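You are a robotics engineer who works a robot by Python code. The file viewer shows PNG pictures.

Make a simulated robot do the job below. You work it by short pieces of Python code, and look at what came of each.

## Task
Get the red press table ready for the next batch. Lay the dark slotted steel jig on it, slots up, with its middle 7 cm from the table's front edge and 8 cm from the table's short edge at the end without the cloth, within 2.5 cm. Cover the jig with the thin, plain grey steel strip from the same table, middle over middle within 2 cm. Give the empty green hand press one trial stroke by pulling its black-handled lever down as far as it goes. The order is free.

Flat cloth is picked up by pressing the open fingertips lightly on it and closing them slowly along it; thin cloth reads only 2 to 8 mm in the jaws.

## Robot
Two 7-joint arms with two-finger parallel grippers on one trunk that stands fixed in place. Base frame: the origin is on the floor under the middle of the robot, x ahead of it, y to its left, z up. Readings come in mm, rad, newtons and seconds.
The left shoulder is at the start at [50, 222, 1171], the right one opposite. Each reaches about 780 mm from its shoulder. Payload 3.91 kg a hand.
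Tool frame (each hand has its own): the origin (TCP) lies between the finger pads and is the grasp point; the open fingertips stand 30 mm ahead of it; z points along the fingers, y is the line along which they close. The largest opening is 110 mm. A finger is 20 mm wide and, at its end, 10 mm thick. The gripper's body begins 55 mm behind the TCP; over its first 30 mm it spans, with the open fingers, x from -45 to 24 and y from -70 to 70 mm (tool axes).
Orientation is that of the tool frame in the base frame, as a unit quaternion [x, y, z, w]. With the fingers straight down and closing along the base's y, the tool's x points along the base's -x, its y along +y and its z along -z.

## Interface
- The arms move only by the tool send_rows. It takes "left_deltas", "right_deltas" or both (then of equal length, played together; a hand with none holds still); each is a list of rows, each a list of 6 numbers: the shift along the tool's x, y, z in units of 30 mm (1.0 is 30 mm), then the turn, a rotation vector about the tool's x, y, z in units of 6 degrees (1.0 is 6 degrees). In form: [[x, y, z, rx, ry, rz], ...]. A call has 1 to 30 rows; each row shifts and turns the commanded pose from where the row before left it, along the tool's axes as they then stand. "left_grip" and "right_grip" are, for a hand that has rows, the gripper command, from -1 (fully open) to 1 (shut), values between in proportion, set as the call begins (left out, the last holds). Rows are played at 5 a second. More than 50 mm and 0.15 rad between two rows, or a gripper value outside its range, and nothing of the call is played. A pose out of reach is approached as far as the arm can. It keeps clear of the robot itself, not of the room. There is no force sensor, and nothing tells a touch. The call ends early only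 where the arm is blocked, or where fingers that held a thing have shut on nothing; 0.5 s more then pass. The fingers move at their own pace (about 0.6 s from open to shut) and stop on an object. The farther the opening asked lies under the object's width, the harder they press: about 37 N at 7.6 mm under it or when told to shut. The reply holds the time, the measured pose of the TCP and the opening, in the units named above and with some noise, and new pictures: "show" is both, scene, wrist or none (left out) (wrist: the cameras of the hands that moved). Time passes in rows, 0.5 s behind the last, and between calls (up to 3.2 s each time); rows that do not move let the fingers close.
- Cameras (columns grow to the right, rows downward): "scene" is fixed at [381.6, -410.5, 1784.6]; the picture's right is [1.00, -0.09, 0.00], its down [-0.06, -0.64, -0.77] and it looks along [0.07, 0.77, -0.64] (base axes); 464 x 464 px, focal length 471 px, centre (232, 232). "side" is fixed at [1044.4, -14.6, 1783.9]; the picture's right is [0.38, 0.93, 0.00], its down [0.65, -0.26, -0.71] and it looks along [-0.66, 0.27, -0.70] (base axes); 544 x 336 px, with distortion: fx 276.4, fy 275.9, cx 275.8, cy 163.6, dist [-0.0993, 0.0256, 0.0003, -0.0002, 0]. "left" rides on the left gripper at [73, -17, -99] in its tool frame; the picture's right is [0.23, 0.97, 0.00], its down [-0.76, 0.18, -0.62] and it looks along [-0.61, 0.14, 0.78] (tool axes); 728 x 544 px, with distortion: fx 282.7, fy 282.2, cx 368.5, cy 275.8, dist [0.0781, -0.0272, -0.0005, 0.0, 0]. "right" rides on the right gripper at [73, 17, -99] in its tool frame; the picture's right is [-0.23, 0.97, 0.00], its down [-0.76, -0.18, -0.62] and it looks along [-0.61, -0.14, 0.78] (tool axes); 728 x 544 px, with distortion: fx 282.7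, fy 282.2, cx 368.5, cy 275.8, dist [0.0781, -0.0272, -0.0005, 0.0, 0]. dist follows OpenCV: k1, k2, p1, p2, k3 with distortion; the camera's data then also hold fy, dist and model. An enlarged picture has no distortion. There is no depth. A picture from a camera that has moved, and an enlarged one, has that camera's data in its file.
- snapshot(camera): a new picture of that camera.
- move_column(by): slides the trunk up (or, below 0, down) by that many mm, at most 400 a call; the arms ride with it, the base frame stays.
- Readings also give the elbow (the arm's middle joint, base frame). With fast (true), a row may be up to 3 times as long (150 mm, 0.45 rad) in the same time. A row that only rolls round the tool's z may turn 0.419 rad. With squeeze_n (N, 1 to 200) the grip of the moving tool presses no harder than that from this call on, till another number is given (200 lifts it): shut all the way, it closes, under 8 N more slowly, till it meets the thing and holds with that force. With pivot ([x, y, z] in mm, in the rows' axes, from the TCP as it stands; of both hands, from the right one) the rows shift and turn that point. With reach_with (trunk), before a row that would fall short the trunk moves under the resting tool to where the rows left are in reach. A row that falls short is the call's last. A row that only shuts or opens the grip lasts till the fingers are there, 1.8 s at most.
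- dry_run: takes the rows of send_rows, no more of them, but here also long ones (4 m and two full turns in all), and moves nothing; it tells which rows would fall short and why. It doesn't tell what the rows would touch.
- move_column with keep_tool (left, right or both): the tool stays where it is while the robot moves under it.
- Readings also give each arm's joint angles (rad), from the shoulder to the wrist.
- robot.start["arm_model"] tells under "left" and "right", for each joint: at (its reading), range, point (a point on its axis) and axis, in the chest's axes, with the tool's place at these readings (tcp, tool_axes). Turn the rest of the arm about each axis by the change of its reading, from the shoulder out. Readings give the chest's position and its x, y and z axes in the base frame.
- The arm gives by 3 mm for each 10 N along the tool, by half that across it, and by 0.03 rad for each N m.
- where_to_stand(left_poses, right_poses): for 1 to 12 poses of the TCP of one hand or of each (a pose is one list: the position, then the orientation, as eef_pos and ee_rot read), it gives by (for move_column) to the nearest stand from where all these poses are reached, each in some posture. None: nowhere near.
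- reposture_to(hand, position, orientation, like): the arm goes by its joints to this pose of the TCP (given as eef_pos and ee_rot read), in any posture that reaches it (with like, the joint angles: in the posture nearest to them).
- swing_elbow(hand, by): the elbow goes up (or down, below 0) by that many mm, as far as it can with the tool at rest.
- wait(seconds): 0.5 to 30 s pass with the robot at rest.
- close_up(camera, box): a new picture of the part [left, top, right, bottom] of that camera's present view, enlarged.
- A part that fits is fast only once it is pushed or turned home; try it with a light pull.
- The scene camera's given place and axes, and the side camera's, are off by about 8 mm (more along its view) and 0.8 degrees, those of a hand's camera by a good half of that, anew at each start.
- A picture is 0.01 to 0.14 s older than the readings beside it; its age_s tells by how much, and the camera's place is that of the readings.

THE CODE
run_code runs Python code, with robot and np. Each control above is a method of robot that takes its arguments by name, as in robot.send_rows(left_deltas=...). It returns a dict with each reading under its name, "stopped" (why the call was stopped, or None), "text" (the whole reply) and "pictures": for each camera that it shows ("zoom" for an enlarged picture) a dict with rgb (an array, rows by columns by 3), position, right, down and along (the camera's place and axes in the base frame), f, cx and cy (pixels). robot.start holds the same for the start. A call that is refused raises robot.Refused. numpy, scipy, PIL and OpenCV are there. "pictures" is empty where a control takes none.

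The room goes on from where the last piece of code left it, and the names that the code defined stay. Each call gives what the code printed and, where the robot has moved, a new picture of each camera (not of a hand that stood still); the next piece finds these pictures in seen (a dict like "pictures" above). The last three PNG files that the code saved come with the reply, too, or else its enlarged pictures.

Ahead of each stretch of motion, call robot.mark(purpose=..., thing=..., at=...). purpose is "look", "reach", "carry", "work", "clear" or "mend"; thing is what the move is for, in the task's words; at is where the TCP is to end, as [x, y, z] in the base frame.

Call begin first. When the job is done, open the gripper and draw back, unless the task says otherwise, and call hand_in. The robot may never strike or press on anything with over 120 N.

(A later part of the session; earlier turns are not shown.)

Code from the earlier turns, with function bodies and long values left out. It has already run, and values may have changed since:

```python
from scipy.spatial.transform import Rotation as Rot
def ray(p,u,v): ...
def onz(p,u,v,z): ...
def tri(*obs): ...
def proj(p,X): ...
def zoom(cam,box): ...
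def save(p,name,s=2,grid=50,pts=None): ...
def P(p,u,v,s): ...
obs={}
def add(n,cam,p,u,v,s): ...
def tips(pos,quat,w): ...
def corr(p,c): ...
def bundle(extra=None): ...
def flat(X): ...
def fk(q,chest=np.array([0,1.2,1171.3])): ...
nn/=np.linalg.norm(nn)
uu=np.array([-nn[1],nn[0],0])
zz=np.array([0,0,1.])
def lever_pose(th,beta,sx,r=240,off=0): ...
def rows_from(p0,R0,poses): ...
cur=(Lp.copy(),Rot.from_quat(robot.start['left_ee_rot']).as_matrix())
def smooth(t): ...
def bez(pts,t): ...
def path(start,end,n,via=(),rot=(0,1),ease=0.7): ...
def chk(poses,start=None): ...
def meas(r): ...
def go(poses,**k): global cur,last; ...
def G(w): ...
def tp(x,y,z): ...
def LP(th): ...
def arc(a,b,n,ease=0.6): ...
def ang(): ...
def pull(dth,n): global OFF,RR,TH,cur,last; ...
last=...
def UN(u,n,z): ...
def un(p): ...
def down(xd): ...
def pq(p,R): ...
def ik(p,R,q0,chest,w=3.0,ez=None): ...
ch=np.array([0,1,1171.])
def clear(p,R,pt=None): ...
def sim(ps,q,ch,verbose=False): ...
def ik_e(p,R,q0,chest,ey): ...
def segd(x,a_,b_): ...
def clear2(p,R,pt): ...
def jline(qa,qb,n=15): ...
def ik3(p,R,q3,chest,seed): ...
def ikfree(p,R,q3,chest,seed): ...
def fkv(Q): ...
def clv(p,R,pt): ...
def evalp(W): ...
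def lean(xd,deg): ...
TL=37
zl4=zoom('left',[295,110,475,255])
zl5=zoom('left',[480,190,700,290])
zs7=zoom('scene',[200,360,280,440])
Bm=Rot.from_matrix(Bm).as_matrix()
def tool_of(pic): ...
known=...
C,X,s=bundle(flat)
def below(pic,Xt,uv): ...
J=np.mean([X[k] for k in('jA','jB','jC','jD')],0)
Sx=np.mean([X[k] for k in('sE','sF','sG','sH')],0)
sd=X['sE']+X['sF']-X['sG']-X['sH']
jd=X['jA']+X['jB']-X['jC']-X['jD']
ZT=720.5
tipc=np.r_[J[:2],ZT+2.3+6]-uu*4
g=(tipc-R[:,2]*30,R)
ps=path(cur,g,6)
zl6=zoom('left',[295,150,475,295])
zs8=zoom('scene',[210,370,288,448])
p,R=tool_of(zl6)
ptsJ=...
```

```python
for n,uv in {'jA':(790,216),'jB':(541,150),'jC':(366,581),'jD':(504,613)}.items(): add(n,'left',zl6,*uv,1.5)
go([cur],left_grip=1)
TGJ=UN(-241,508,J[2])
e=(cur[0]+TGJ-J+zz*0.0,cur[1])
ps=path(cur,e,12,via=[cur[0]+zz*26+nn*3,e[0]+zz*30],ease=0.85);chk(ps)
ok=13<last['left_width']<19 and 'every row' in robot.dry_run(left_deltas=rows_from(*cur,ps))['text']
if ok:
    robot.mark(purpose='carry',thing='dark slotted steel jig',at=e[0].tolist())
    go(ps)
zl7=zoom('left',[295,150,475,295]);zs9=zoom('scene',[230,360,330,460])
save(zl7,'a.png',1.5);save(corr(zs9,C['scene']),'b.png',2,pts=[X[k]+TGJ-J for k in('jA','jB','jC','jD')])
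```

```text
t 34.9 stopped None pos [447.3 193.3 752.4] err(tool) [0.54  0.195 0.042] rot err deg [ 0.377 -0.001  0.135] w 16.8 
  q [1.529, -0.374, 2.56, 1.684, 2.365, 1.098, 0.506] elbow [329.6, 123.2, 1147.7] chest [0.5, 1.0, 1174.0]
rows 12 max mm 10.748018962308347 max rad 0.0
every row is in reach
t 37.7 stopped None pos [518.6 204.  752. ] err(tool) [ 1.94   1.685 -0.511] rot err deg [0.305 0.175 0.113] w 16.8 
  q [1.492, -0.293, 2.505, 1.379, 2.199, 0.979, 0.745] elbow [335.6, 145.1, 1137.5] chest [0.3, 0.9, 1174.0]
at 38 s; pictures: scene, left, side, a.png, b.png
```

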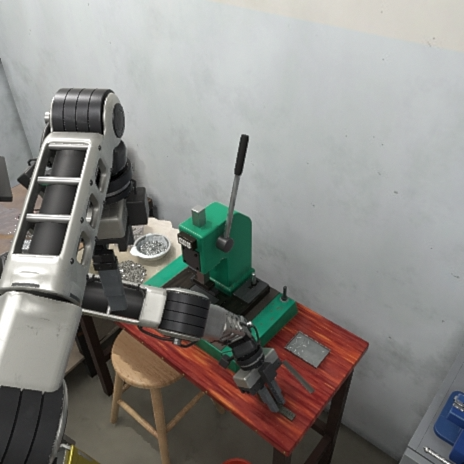

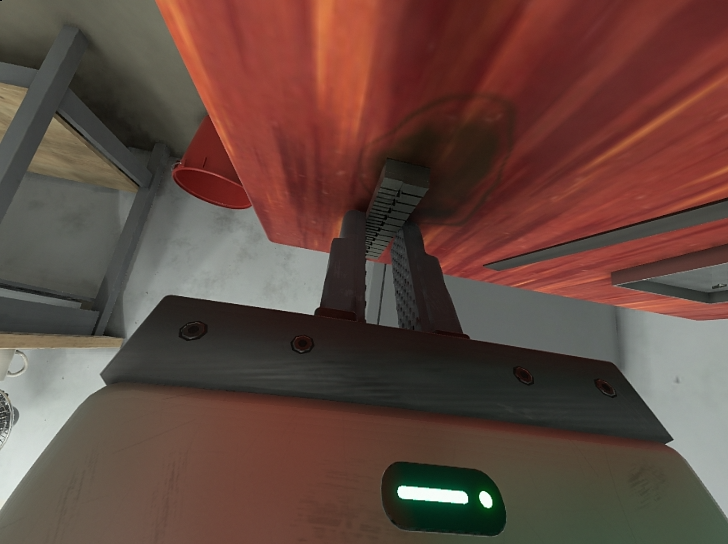

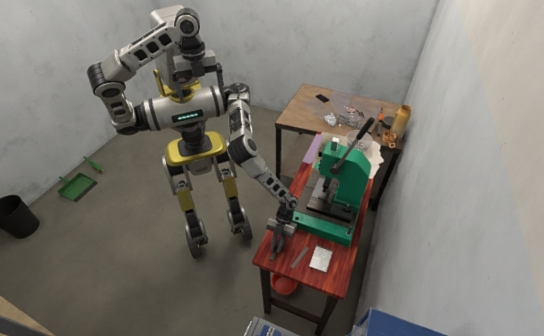

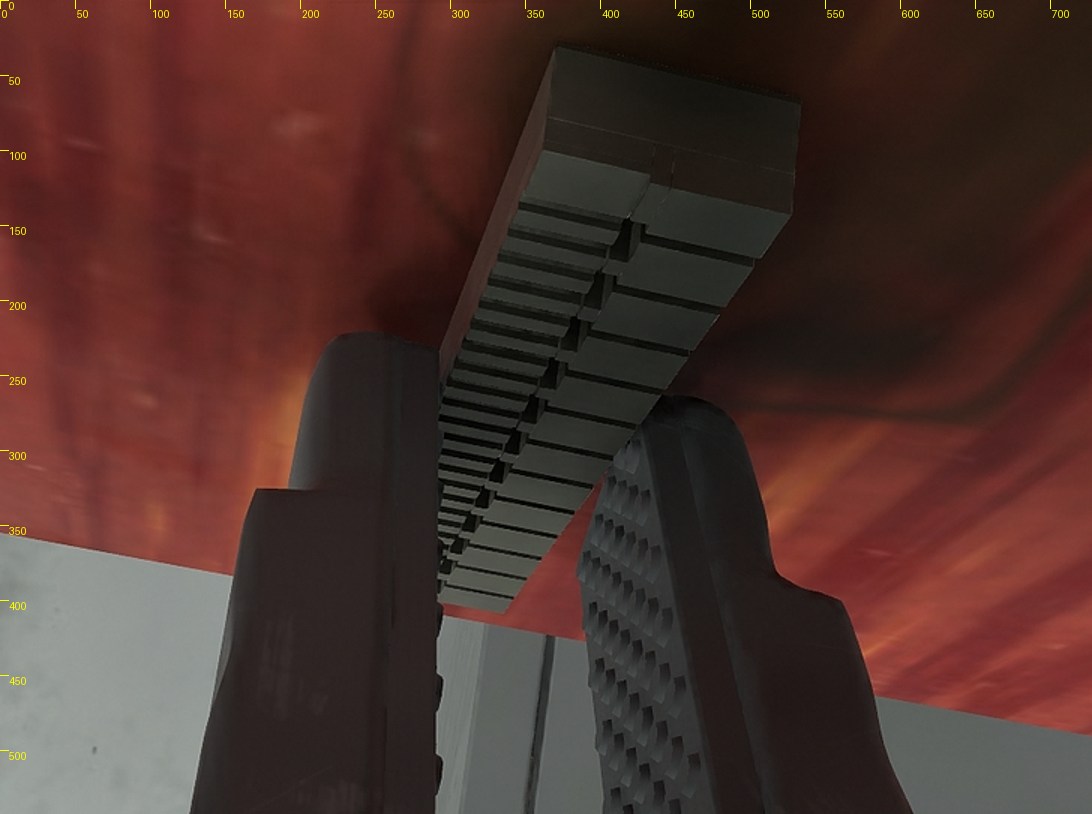

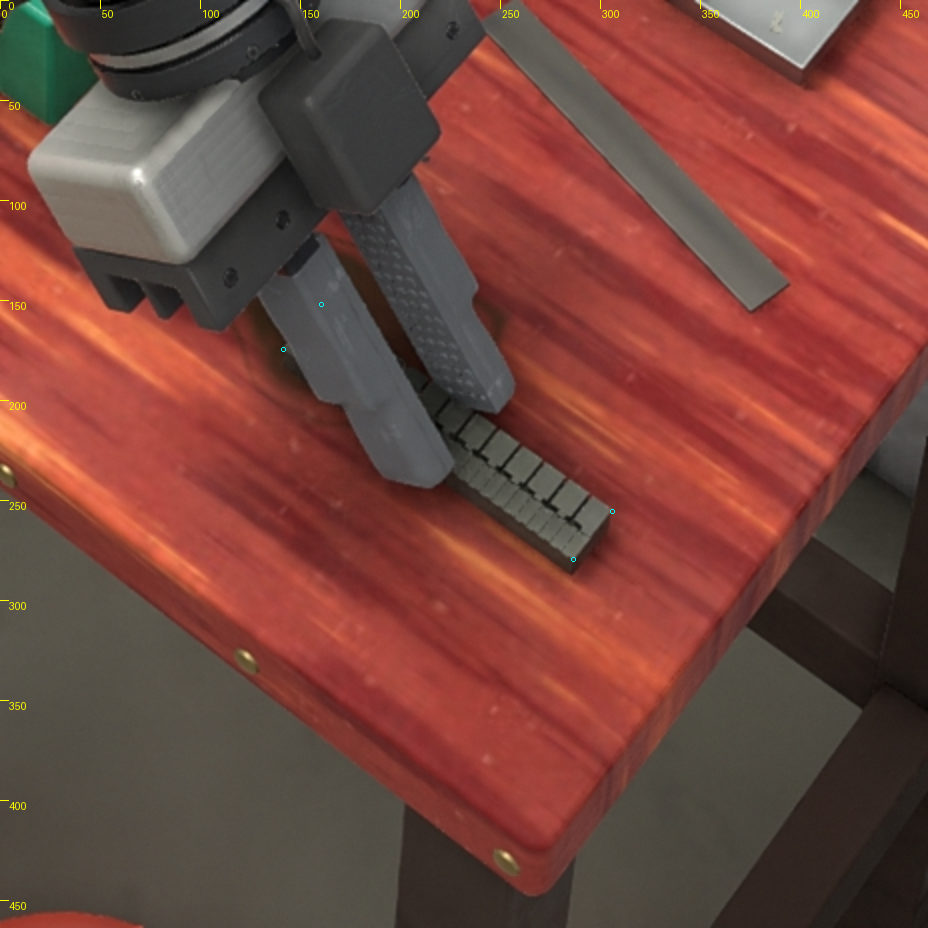

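```python
up=(cur[0]+zz*18+uu*3,cur[1])
preS=(np.r_[Sx[:2],ZT+30+18+50],down(sd))
ps1=[cur,cur]+path(cur,up,2,ease=0.3);ps2=path(up,preS,10,via=[up[0]+zz*35+nn*20],ease=0.6)
chk(ps1+ps2)
if 'every row' in robot.dry_run(left_deltas=rows_from(*cur,ps1+ps2))['text']:
    robot.mark(purpose='clear',thing='dark slotted steel jig',at=up[0].tolist())
    go(ps1,left_grip=G(30))
    robot.mark(purpose='reach',thing='thin plain grey steel strip',at=[float(Sx[0]),float(Sx[1]),ZT+30])
    go(ps2)
```

```text
rows 14 max mm 15.102741029936062 max rad 0.08888223315904421
every row is in reach
t 39.1 stopped None pos [516.9 205.  769.8] err(tool) [1.189 1.206 0.305] rot err deg [0.305 0.175 0.113] w 30.7 
  q [1.543, -0.312, 2.499, 1.442, 2.189, 1.005, 0.745] elbow [335.9, 142.3, 1150.6] chest [0.5, 1.0, 1174.0]
t 41.7 stopped None pos [591.7 273.6 818.9] err(tool) [ 1.668 -1.018 -0.4  ] rot err deg [0.057 0.1   0.119] w 30.7 
  q [1.403, -0.188, 2.021, 0.625, 1.265, 1.159, 1.696] elbow [338.7, 183.6, 1116.7] chest [0.5, 1.0, 1174.0]
at 42 s; pictures: scene, left, side
```

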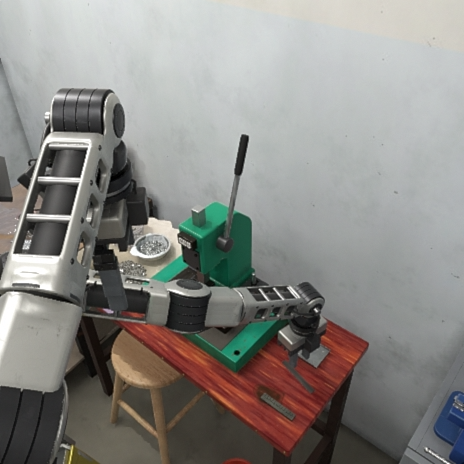

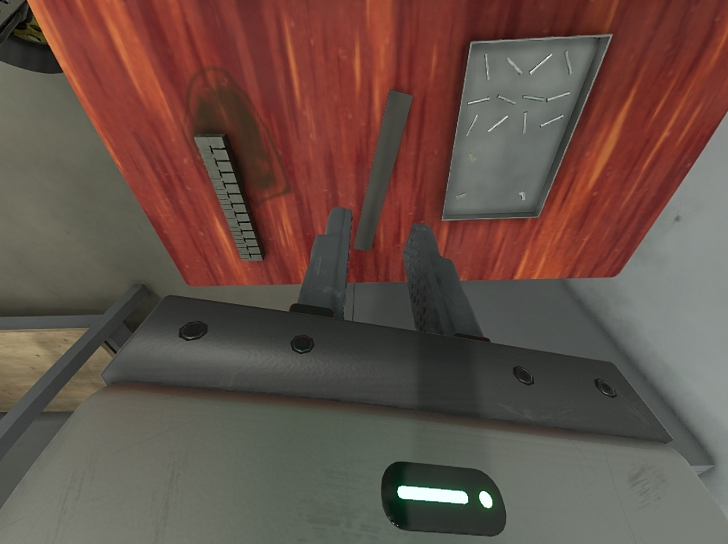

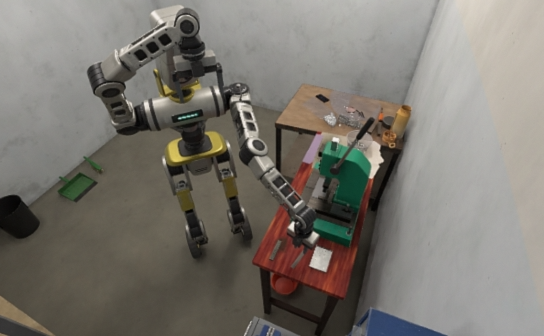

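```python
zl8=zoom('left',[290,80,480,260]);zl9=zoom('left',[110,120,310,300]);zs10=zoom('scene',[240,350,345,455+3])
p,R=tool_of(zl8)
JP=[X[k]+TGJ-J for k in('jA','jB','jC','jD')]
edge=[UN(u,436,ZT) for u in range(-323,-150,25)]+[UN(-323,n,ZT) for n in range(436,700,25)]
ptsS=[X[k] for k in('sE','sF','sG','sH')]+[tp(x,y*16.4,29.5) for x in(-10,10) for y in(-1,1)]+JP+edge
save(corr(zl8,C['left']),'a.png',1.5,pts=ptsS);save(corr(zl9,C['left']),'b.png',1.5,pts=ptsS);save(corr(zs10,C['scene']),'c.png',2,pts=ptsS)
```

```text
at 42 s; pictures: a.png, b.png, c.png
```

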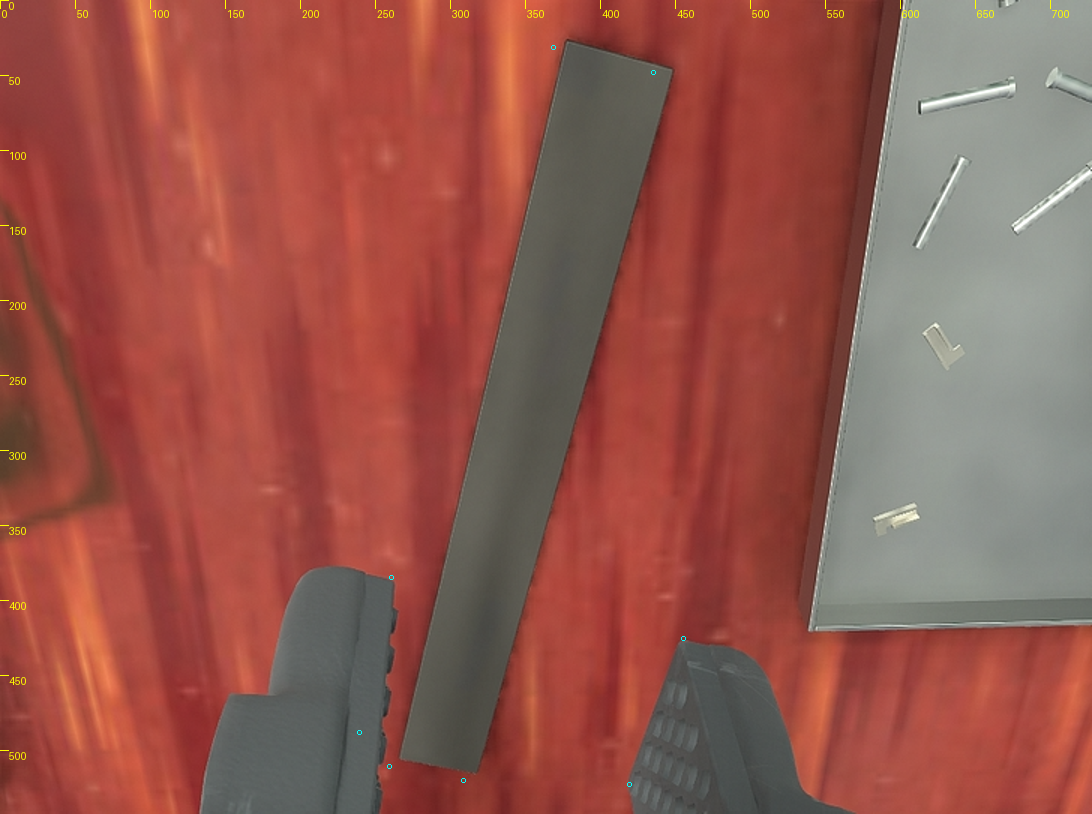

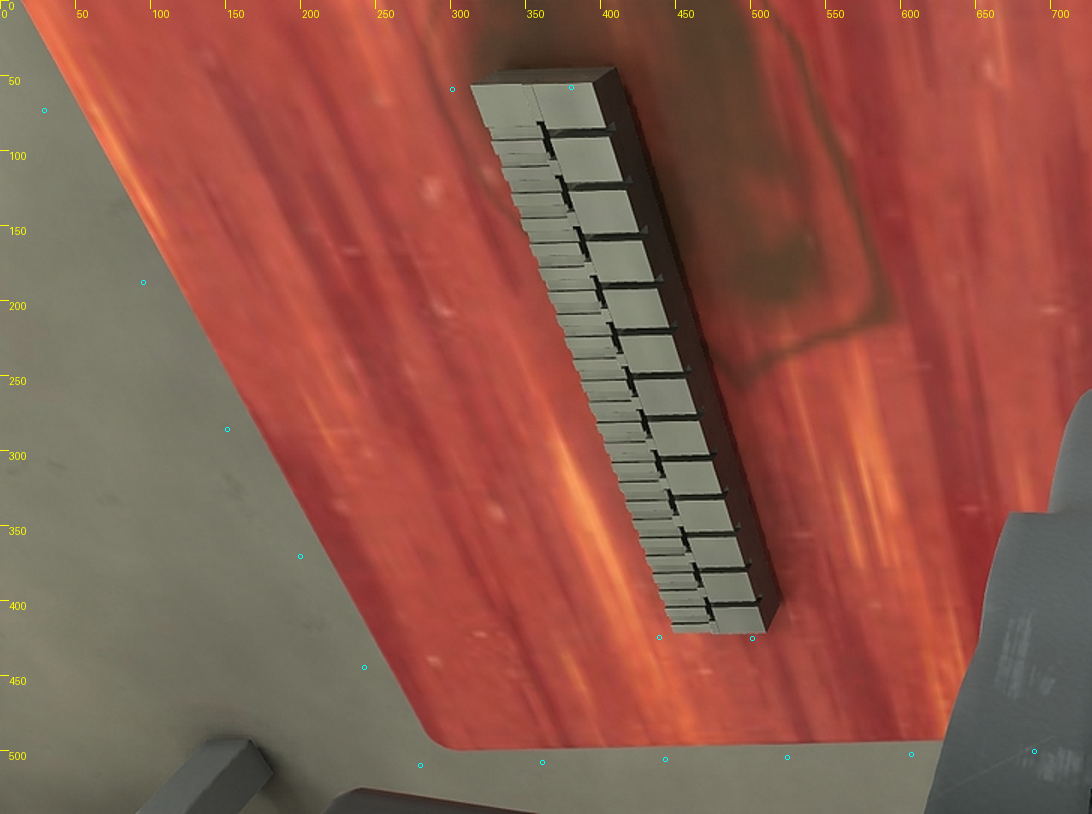

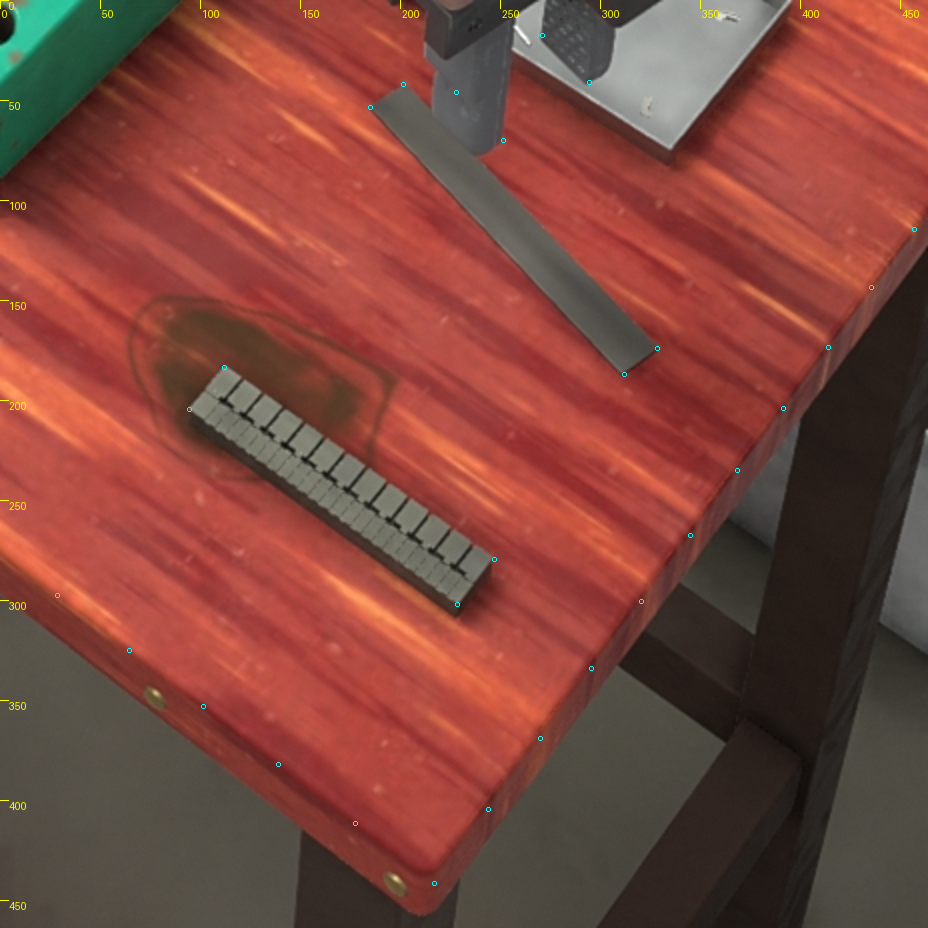

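```python
for n,uv in {'sE':(672,70),'sF':(567,41),'sG':(400,757),'sH':(476,773),'t3':(809,631)}.items(): add(n,'left',zl8,*uv,1.5)
for n,uv,uv2 in (('kA',(593,83),(226,366)),('kB',(470,86),(189,409)),('kC',(672,633),(456,603)),('kD',(766,633),(492,558))): add(n,'left',zl9,*uv,1.5);add(n,'scene',zs10,*uv2,2)
known+=[('left',P(zl8,394,581,1.5),tp(10,-16.4,29.5)),('left',P(zl8,682,641,1.5),tp(10,16.4,29.5)),('left',P(zl8,631,784,1.5),tp(-10,16.4,29.5)),('scene',P(zs10,588,83,2),tp(-10,16.4,29.5))]
C,X,s=bundle(flat)
for c in C: print(c,C[c][:3],np.degrees(C[c][3:]))
for n in ('cF','kA','kB','kC','kD','sE','sF','sG','sH'): print(n,un(X[n]),tri(*[(corr(p_,C[c]),u,v) for c,p_,u,v in obs[n]])[1])
Sx=np.mean([X[k] for k in('sE','sF','sG','sH')],0)
robot.mark(purpose='reach',thing='thin plain grey steel strip',at=[float(Sx[0]),float(Sx[1]),ZT+30])
last=robot.move_column(by=-50);print(last['text'])
cur=(cur[0]-zz*50,cur[1]);print(cur[0])
zl10=zoom('left',[280,100,480,300])
p,R=tool_of(zl10);print(p)
save(corr(zl10,C['left']),'a.png',1.5,pts=[X[k] for k in('sE','sF','sG','sH')]+[tp(x,y*16.4,29.5) for x in(-10,10) for y in(-1,1)])
```

```text
scene [ 2.372  2.715 16.075] [ 0.031 -0.934  0.387]
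side [0.743 0.965 6.357] [-0.1   -0.051 -0.024]
left [-5.612  0.291 -3.516] [-0.501  0.078  0.083]
right [-0.38  -6.981  5.191] [ 0.06   0.074 -0.073]
cF [-321.238  439.951  719.198] [0.6, 0.6, 0.2, 0.2]
kA [-195.061  518.355  728.112] [0.0, 0.0]
kB [-195.086  501.199  727.643] [0.1, 0.1]
kC [-286.81   501.014  728.044] [0.4, 0.4]
kD [-287.096  518.047  728.231] [0.4, 0.4]
sE [-176.971  633.351  720.975] [0.3, 0.4, 0.8, 0.6, 0.3, 1.0]
sF [-173.751  620.211  720.887] [0.1, 0.7, 0.3, 0.2, 0.0, 0.6]
sG [-282.312  592.345  720.924] [0.3, 0.2, 0.2, 0.8, 0.8]
sH [-285.556  605.453  721.181] [0.6, 0.5, 0.5, 0.3, 1.1]
t: 42.9
left_eef_pos: [593.9, 271.7, 768.9]
left_ee_rot: [0.495, 0.869, 0.0, 0.0]
left_width: 30.7
left_joint angles: [1.417, -0.192, 2.03, 0.634, 1.257, 1.162, 1.693]
left_elbow: [343.7, 180.4, 1066.3]
right_eef_pos: [274.0, 53.8, 1316.2]
right_ee_rot: [-0.001, 1.0, 0.001, 0.0]
right_width: 110.1
right_joint angles: [2.545, -0.031, -1.454, 1.077, -0.67, 2.011, -1.758]
right_elbow: [215.3, -193.9, 1371.2]
trunk travel left (down, up): [-363.0, 119.0]
chest position: [-0.9, 0.0, 1121.3]
chest axes: [[1.0, 0.0, 0.0001], [0.0, 1.0, 0.0], [-0.0001, 0.0, 1.0]]
[593.428 272.687 768.5  ]
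[591.916 272.761 769.349]
at 43 s; pictures: scene, right, left, side, a.png
```

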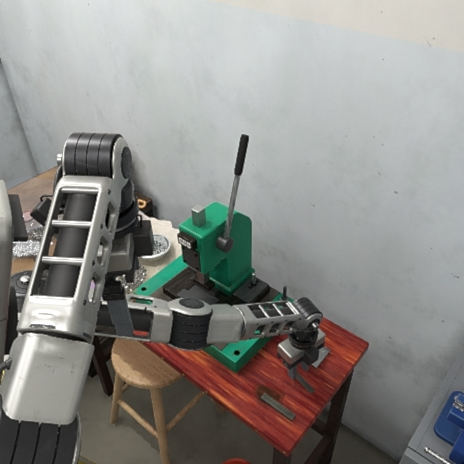

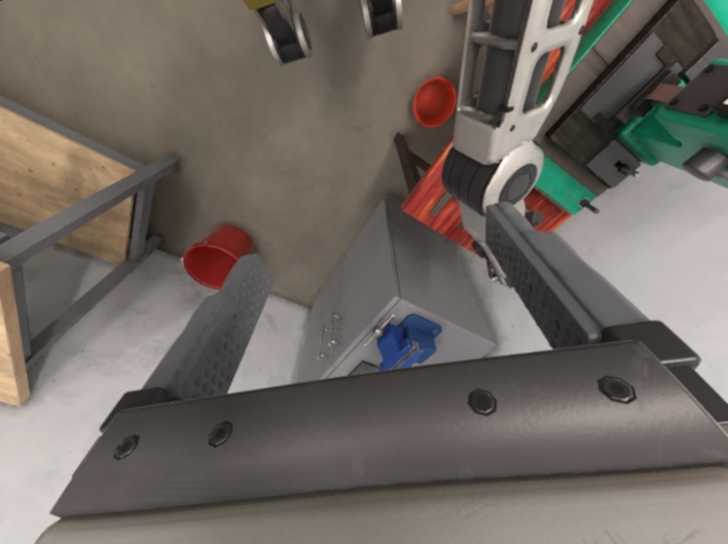

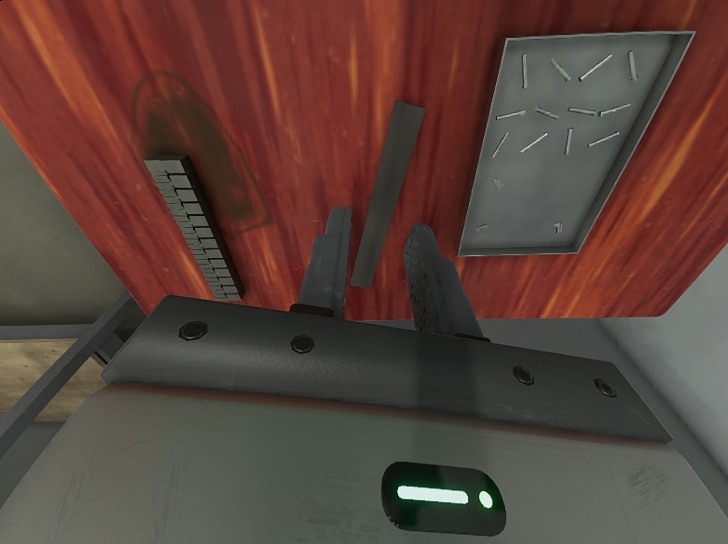

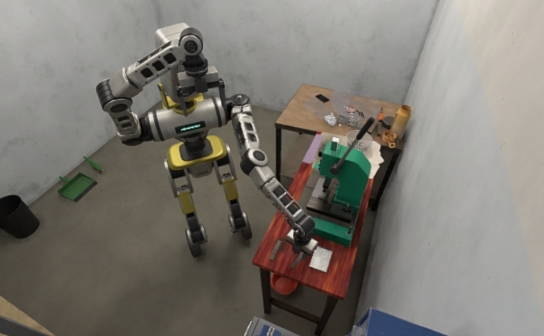

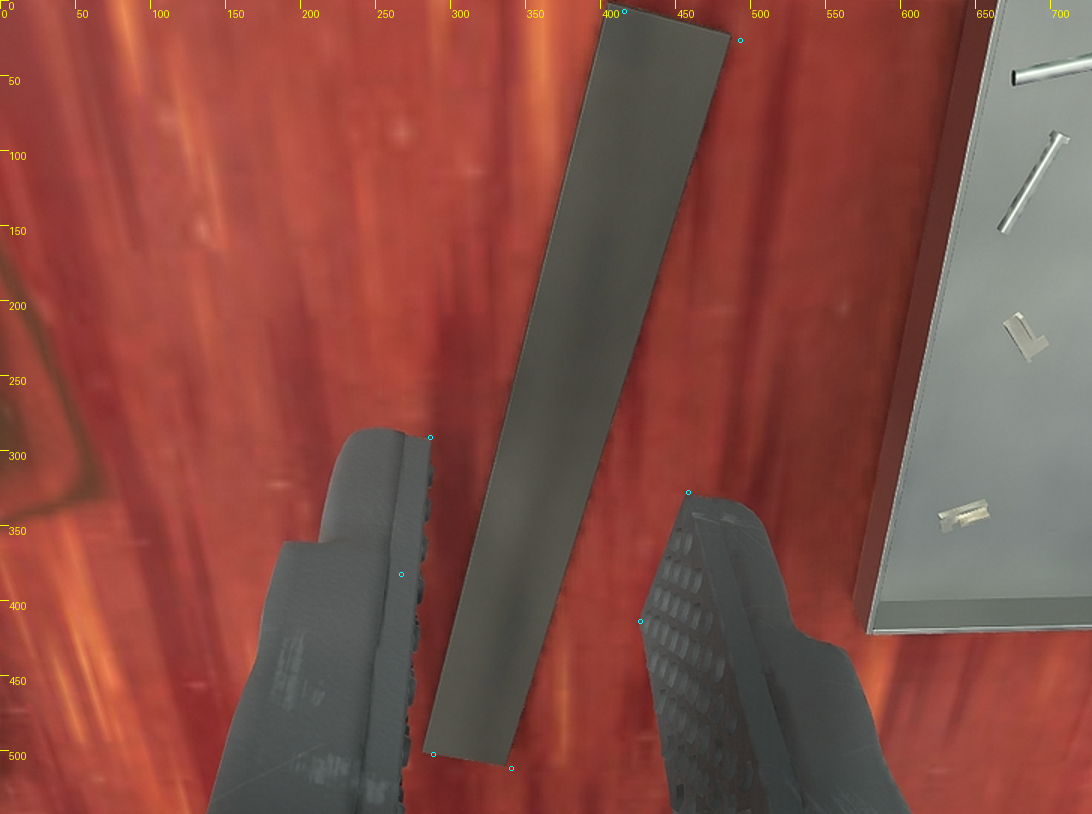

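```python
ZT=720.0
lc=corr(zl10,C['left'])
cs=np.array([R.T@(onz(*P(lc,u,v,1.5),ZT+1.2)-p) for u,v in[(731,35),(607,2),(423,751),(506,766)]]);print(cs,cs.mean(0))
d=cs[0]+cs[1]-cs[2]-cs[3];yaw=np.arctan2(d[1],d[0]);print(np.degrees(yaw))
c=cs.mean(0);gp=cur[0]+cur[1]@np.array([c[0],c[1],0]);gp[2]=ZT+30-2.0
gS=(gp,cur[1]@Rot.from_rotvec([0,0,yaw]).as_matrix())
ps=path(cur,gS,5);chk(ps)
robot.mark(purpose='reach',thing='thin plain grey steel strip',at=gp.tolist())
go(ps)
zl11=zoom('left',[310,170,450,280])
p,R=tool_of(zl11);print(p,cur[0])
save(zl11,'a.png',1.5)
print([tool_of(robot.snapshot(camera='left')['pictures']['left'])[0].round(1) for i in range(4)])
```

```text
[[ 56.417   8.026  48.055]
 [ 56.331  -6.399  48.041]
 [-55.628  -5.687  48.245]
 [-55.769   8.746  48.259]] [ 0.338  1.172 48.15 ]
-0.36612578529520085
rows 5 max mm 5.487279166399551 max rad 0.0017074348348563048
every row is in reach
t 44.2 stopped None pos [594.  274.4 749.4] err(tool) [ 0.84   0.202 -1.4  ] rot err deg [ 0.     0.    -0.027] w 30.7 
  q [1.361, -0.147, 2.021, 0.534, 1.253, 1.15, 1.747] elbow [336.0, 197.6, 1054.2] chest [-1.3, -0.2, 1121.4]
[593.812 274.087 750.325] [594.262 273.577 748.   ]
[array([593.8, 274.1, 750.3]), array([593.8, 274.1, 750.3]), array([593.8, 274.1, 750.3]), array([593.8, 274.1, 750.3])]
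at 44 s; pictures: scene, left, side, a.png
```

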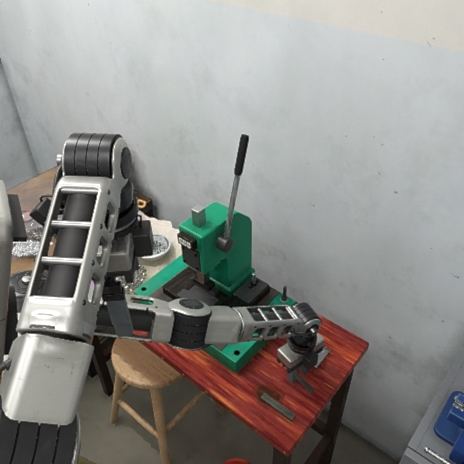

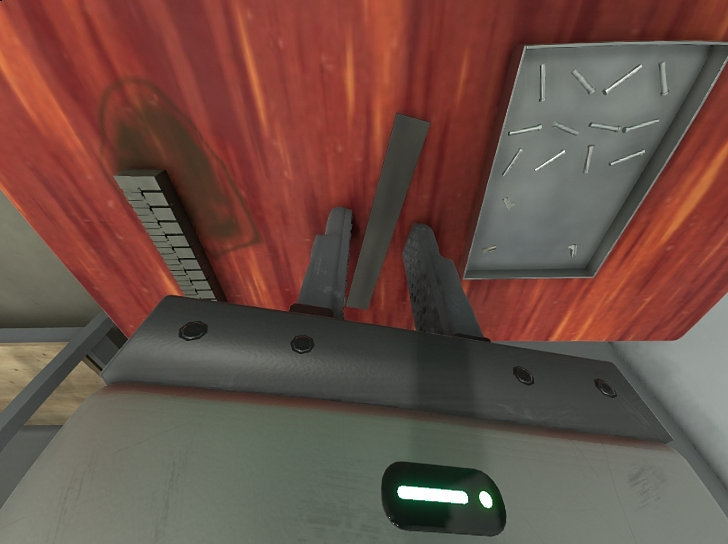

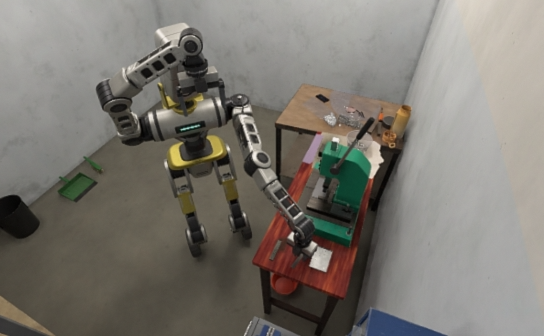

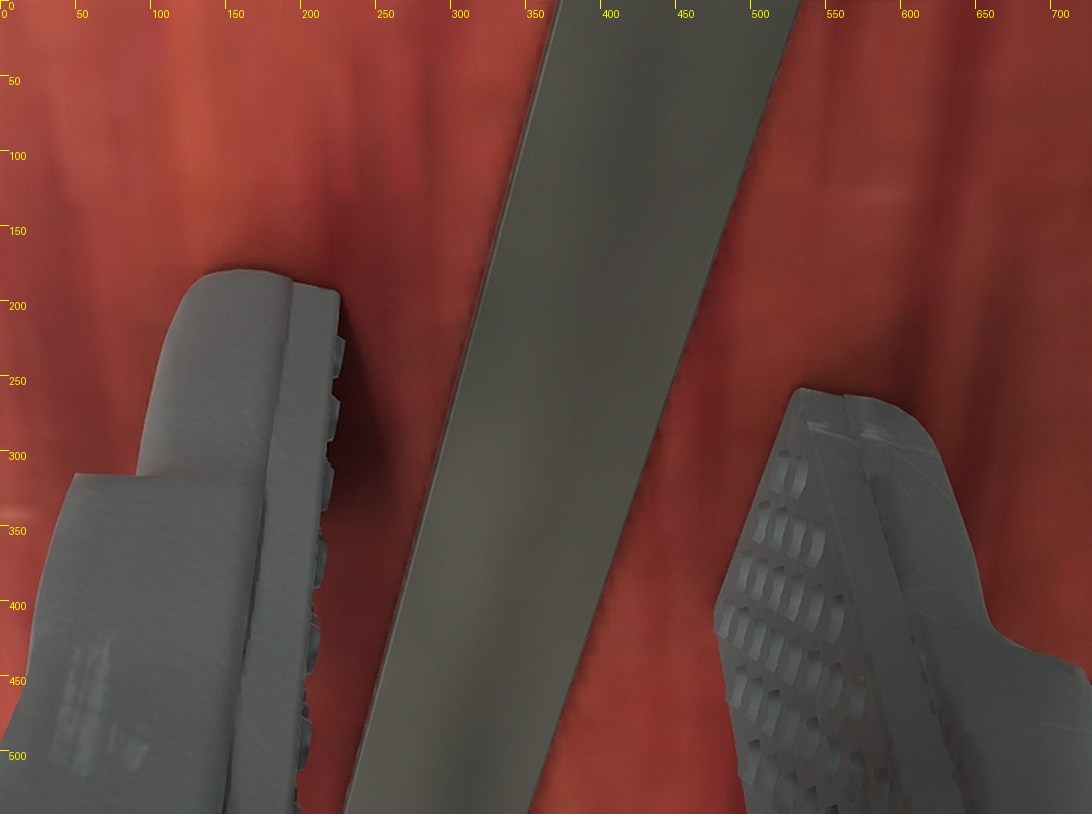

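```python
c2=(cur[0]-zz*0.5,cur[1])
go([c2]*5,left_grip=1,squeeze_n=20)
zl12=zoom('left',[310,170,450,280]);save(zl12,'a.png',1.5);print(tool_of(zl12)[0])
```

```text
t 46.2 stopped None pos [593.  272.4 750.5] err(tool) [-0.355 -1.689 -3.   ] rot err deg [-0.056 -0.1   -0.027] w 13.6 
  q [1.36, -0.145, 2.019, 0.529, 1.253, 1.152, 1.751] elbow [336.0, 197.6, 1054.2] chest [-1.2, -0.2, 1121.3]
[592.307 273.967 749.774]
at 46 s; pictures: scene, left, side, a.png
```

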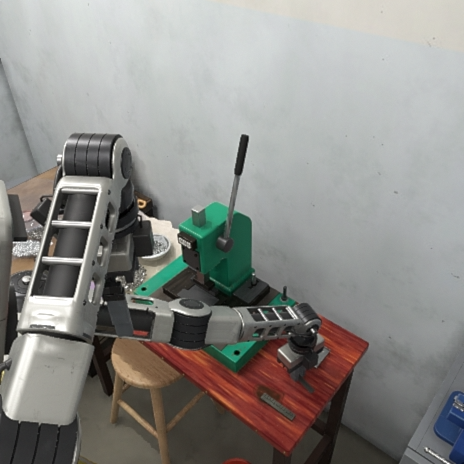

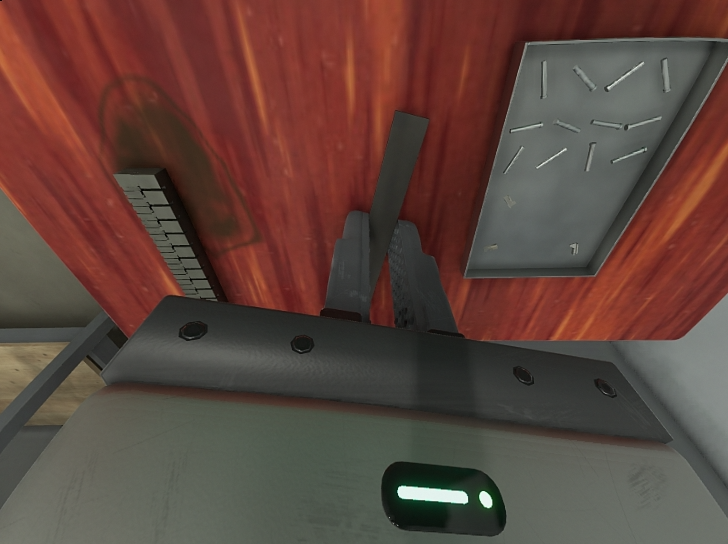

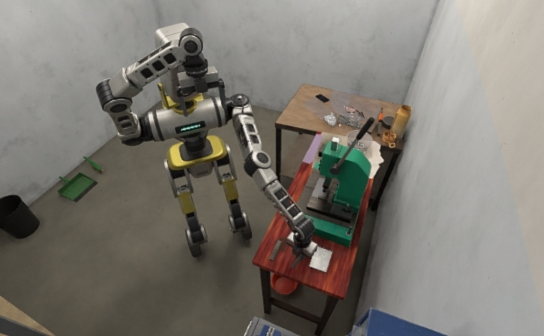

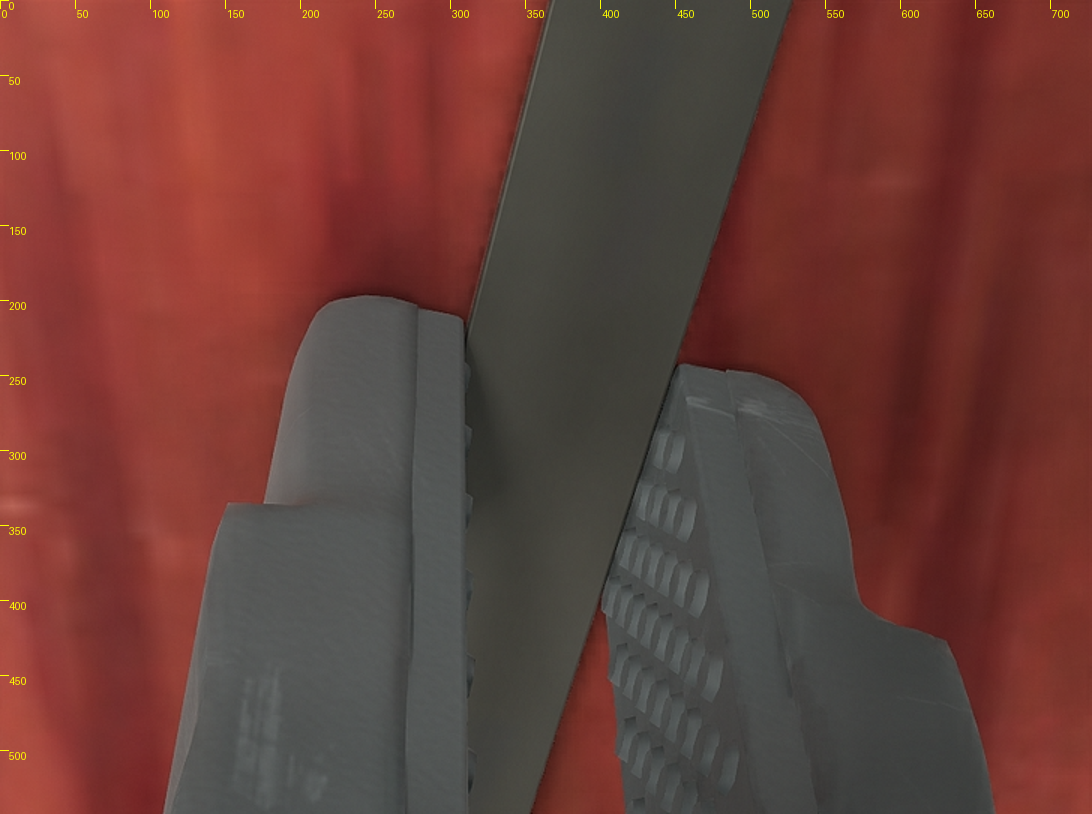

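```python
K=np.mean([X[k] for k in('kA','kB','kC','kD')],0);kd=X['kA']+X['kB']-X['kC']-X['kD']
over=(np.r_[K[:2],750+8.3+8],down(kd))
ps=path(cur,over,12,via=[cur[0]+zz*40,over[0]+zz*10],ease=0.85);chk(ps+[(over[0]-zz*8,over[1])])
for dz in(-50,-25,-15,0):
    print(dz,[ikfree(over[0]+zz*h,over[1],2.56,ch+[0,0,dz],np.array([1.7,-.3,2.5,1.2,.9,1,1.7]))[0][1].round(3) for h in(-8,0,20,60)])
```

```text
rows 13 max mm 13.973693734581728 max rad 0.028758613439851474
every row is in reach
-50 [np.float64(-0.407), np.float64(-0.414), np.float64(-0.43), np.float64(-0.455)]
-25 [np.float64(-0.384), np.float64(-0.392), np.float64(-0.41), np.float64(-0.44)]
-15 [np.float64(-0.374), np.float64(-0.382), np.float64(-0.401), np.float64(-0.433)]
0 [np.float64(-0.357), np.float64(-0.366), np.float64(-0.387), np.float64(-0.422)]
at 46 s; pictures: scene, side
```

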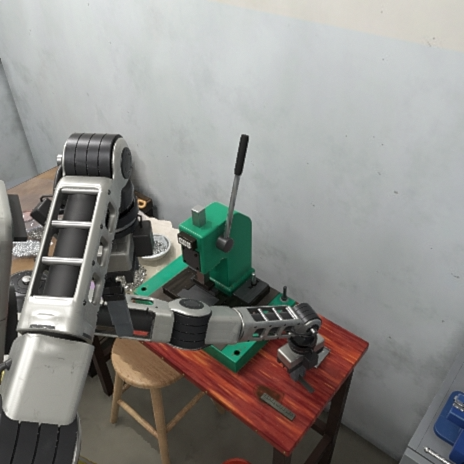

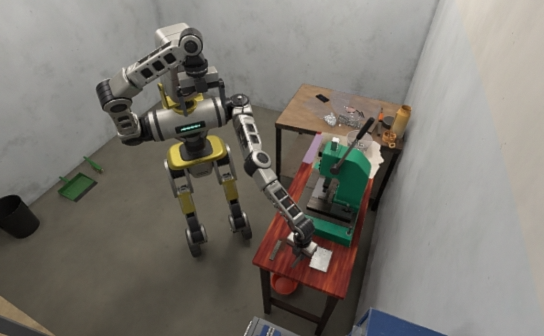

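```python
robot.mark(purpose='carry',thing='thin plain grey steel strip',at=(over[0]-zz*8).tolist())
last=robot.move_column(by=32);cur=(cur[0]+zz*32,cur[1])
print(last['left_eef_pos'],cur[0],last['left_width'],last['chest position'])
zl13=zoom('left',[280,95,480,305]);save(zl13,'a.png',1.5);print(tool_of(zl13)[0])
save(zoom('scene',[255,340,345,430]),'b.png',2)
```

```text
[593.2, 273.0, 778.8] [594.262 273.577 779.5  ] 13.6 [-0.3, 0.1, 1152.8]
[593.293 273.384 779.108]
at 47 s; pictures: scene, right, left, side, a.png, b.png
```

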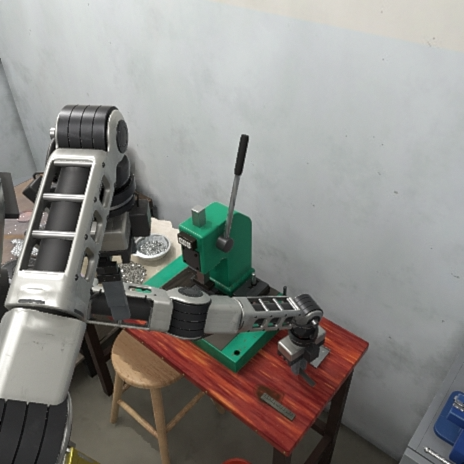

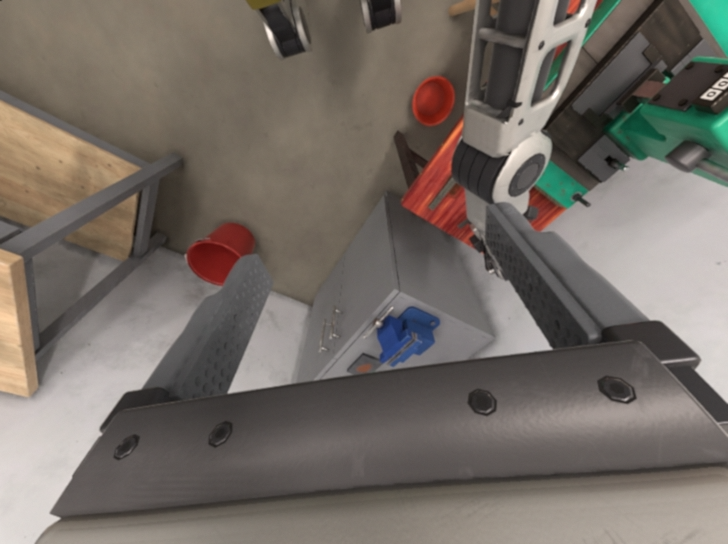

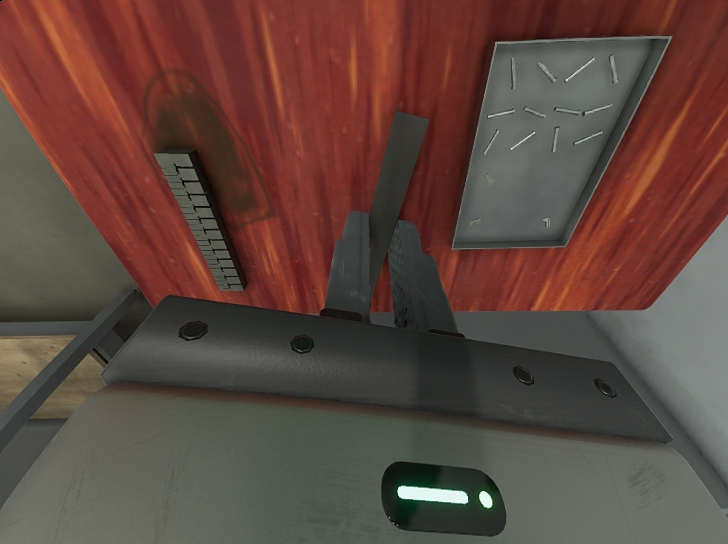

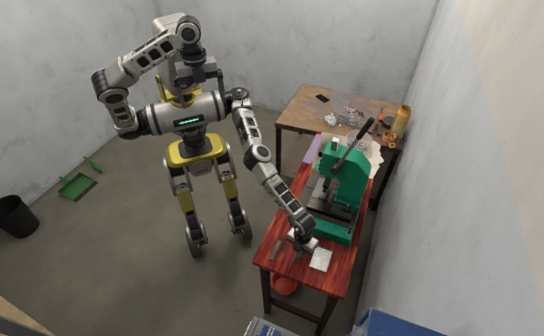

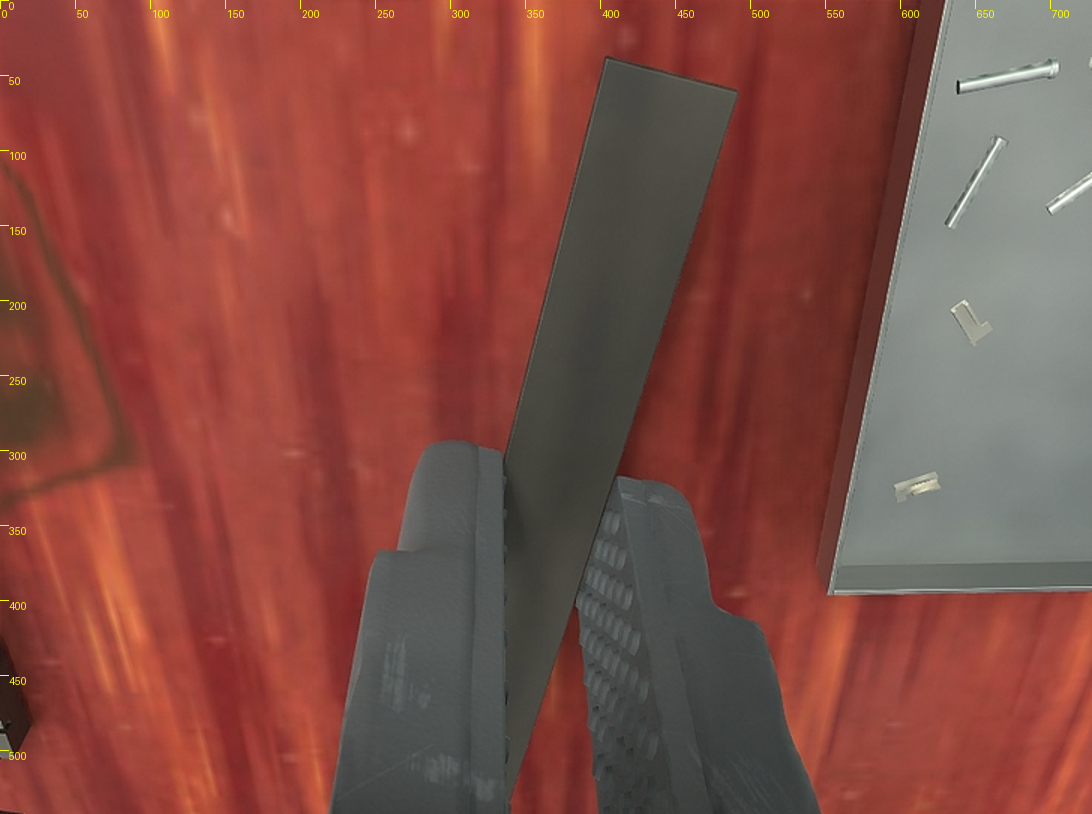

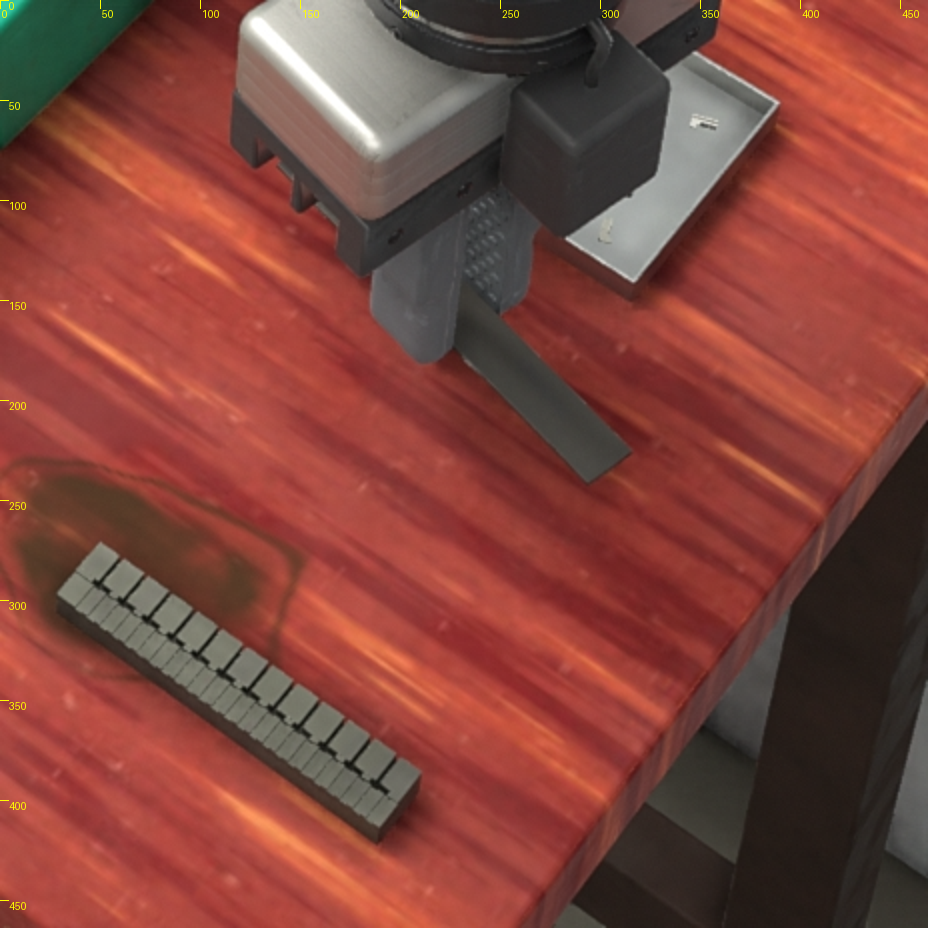

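```python
p,R=tool_of(zl13);lc=corr(zl13,C['left'])
cs=np.array([R.T@(onz(*P(lc,u,v,1.5),p[2]-28.8)-p) for u,v in[(737,92),(606,58)]]);print(cs)
sx_off=cs[:,0].mean()-56.0
over=(np.r_[K[:2],750+8.3+8]-down(kd)[:,0]*sx_off,down(kd))
ps=path(cur,over,10,via=[over[0]+zz*16+nn*10],ease=0.85);chk(ps)
robot.mark(purpose='carry',thing='thin plain grey steel strip',at=(over[0]-zz*8).tolist())
go(ps)
zl14=zoom('left',[300,95,470,265]);save(zl14,'a.png',1.5);print(tool_of(zl14)[0])
zs11=zoom('scene',[238,360,318,440]);save(zs11,'b.png',2)
zd7=zoom('side',[245,222,305,278]);save(zd7,'c.png',2)
```

```text
[[55.495  6.833 28.852]
 [55.394 -7.394 28.811]]
rows 10 max mm 14.961181549851766 max rad 0.034383487324757295
every row is in reach
t 49.7 stopped None pos [527.7 193.5 768.2] err(tool) [ 1.503 -0.924 -1.9  ] rot err deg [ 0.044  0.106 -0.084] w 13.6 
  q [1.613, -0.41, 2.503, 1.112, 1.005, 0.803, 1.911] elbow [326.1, 111.9, 1147.4] chest [-0.3, 0.1, 1153.3]
[528.581 193.364 767.886]
at 50 s; pictures: scene, left, side, a.png, b.png, c.png
```

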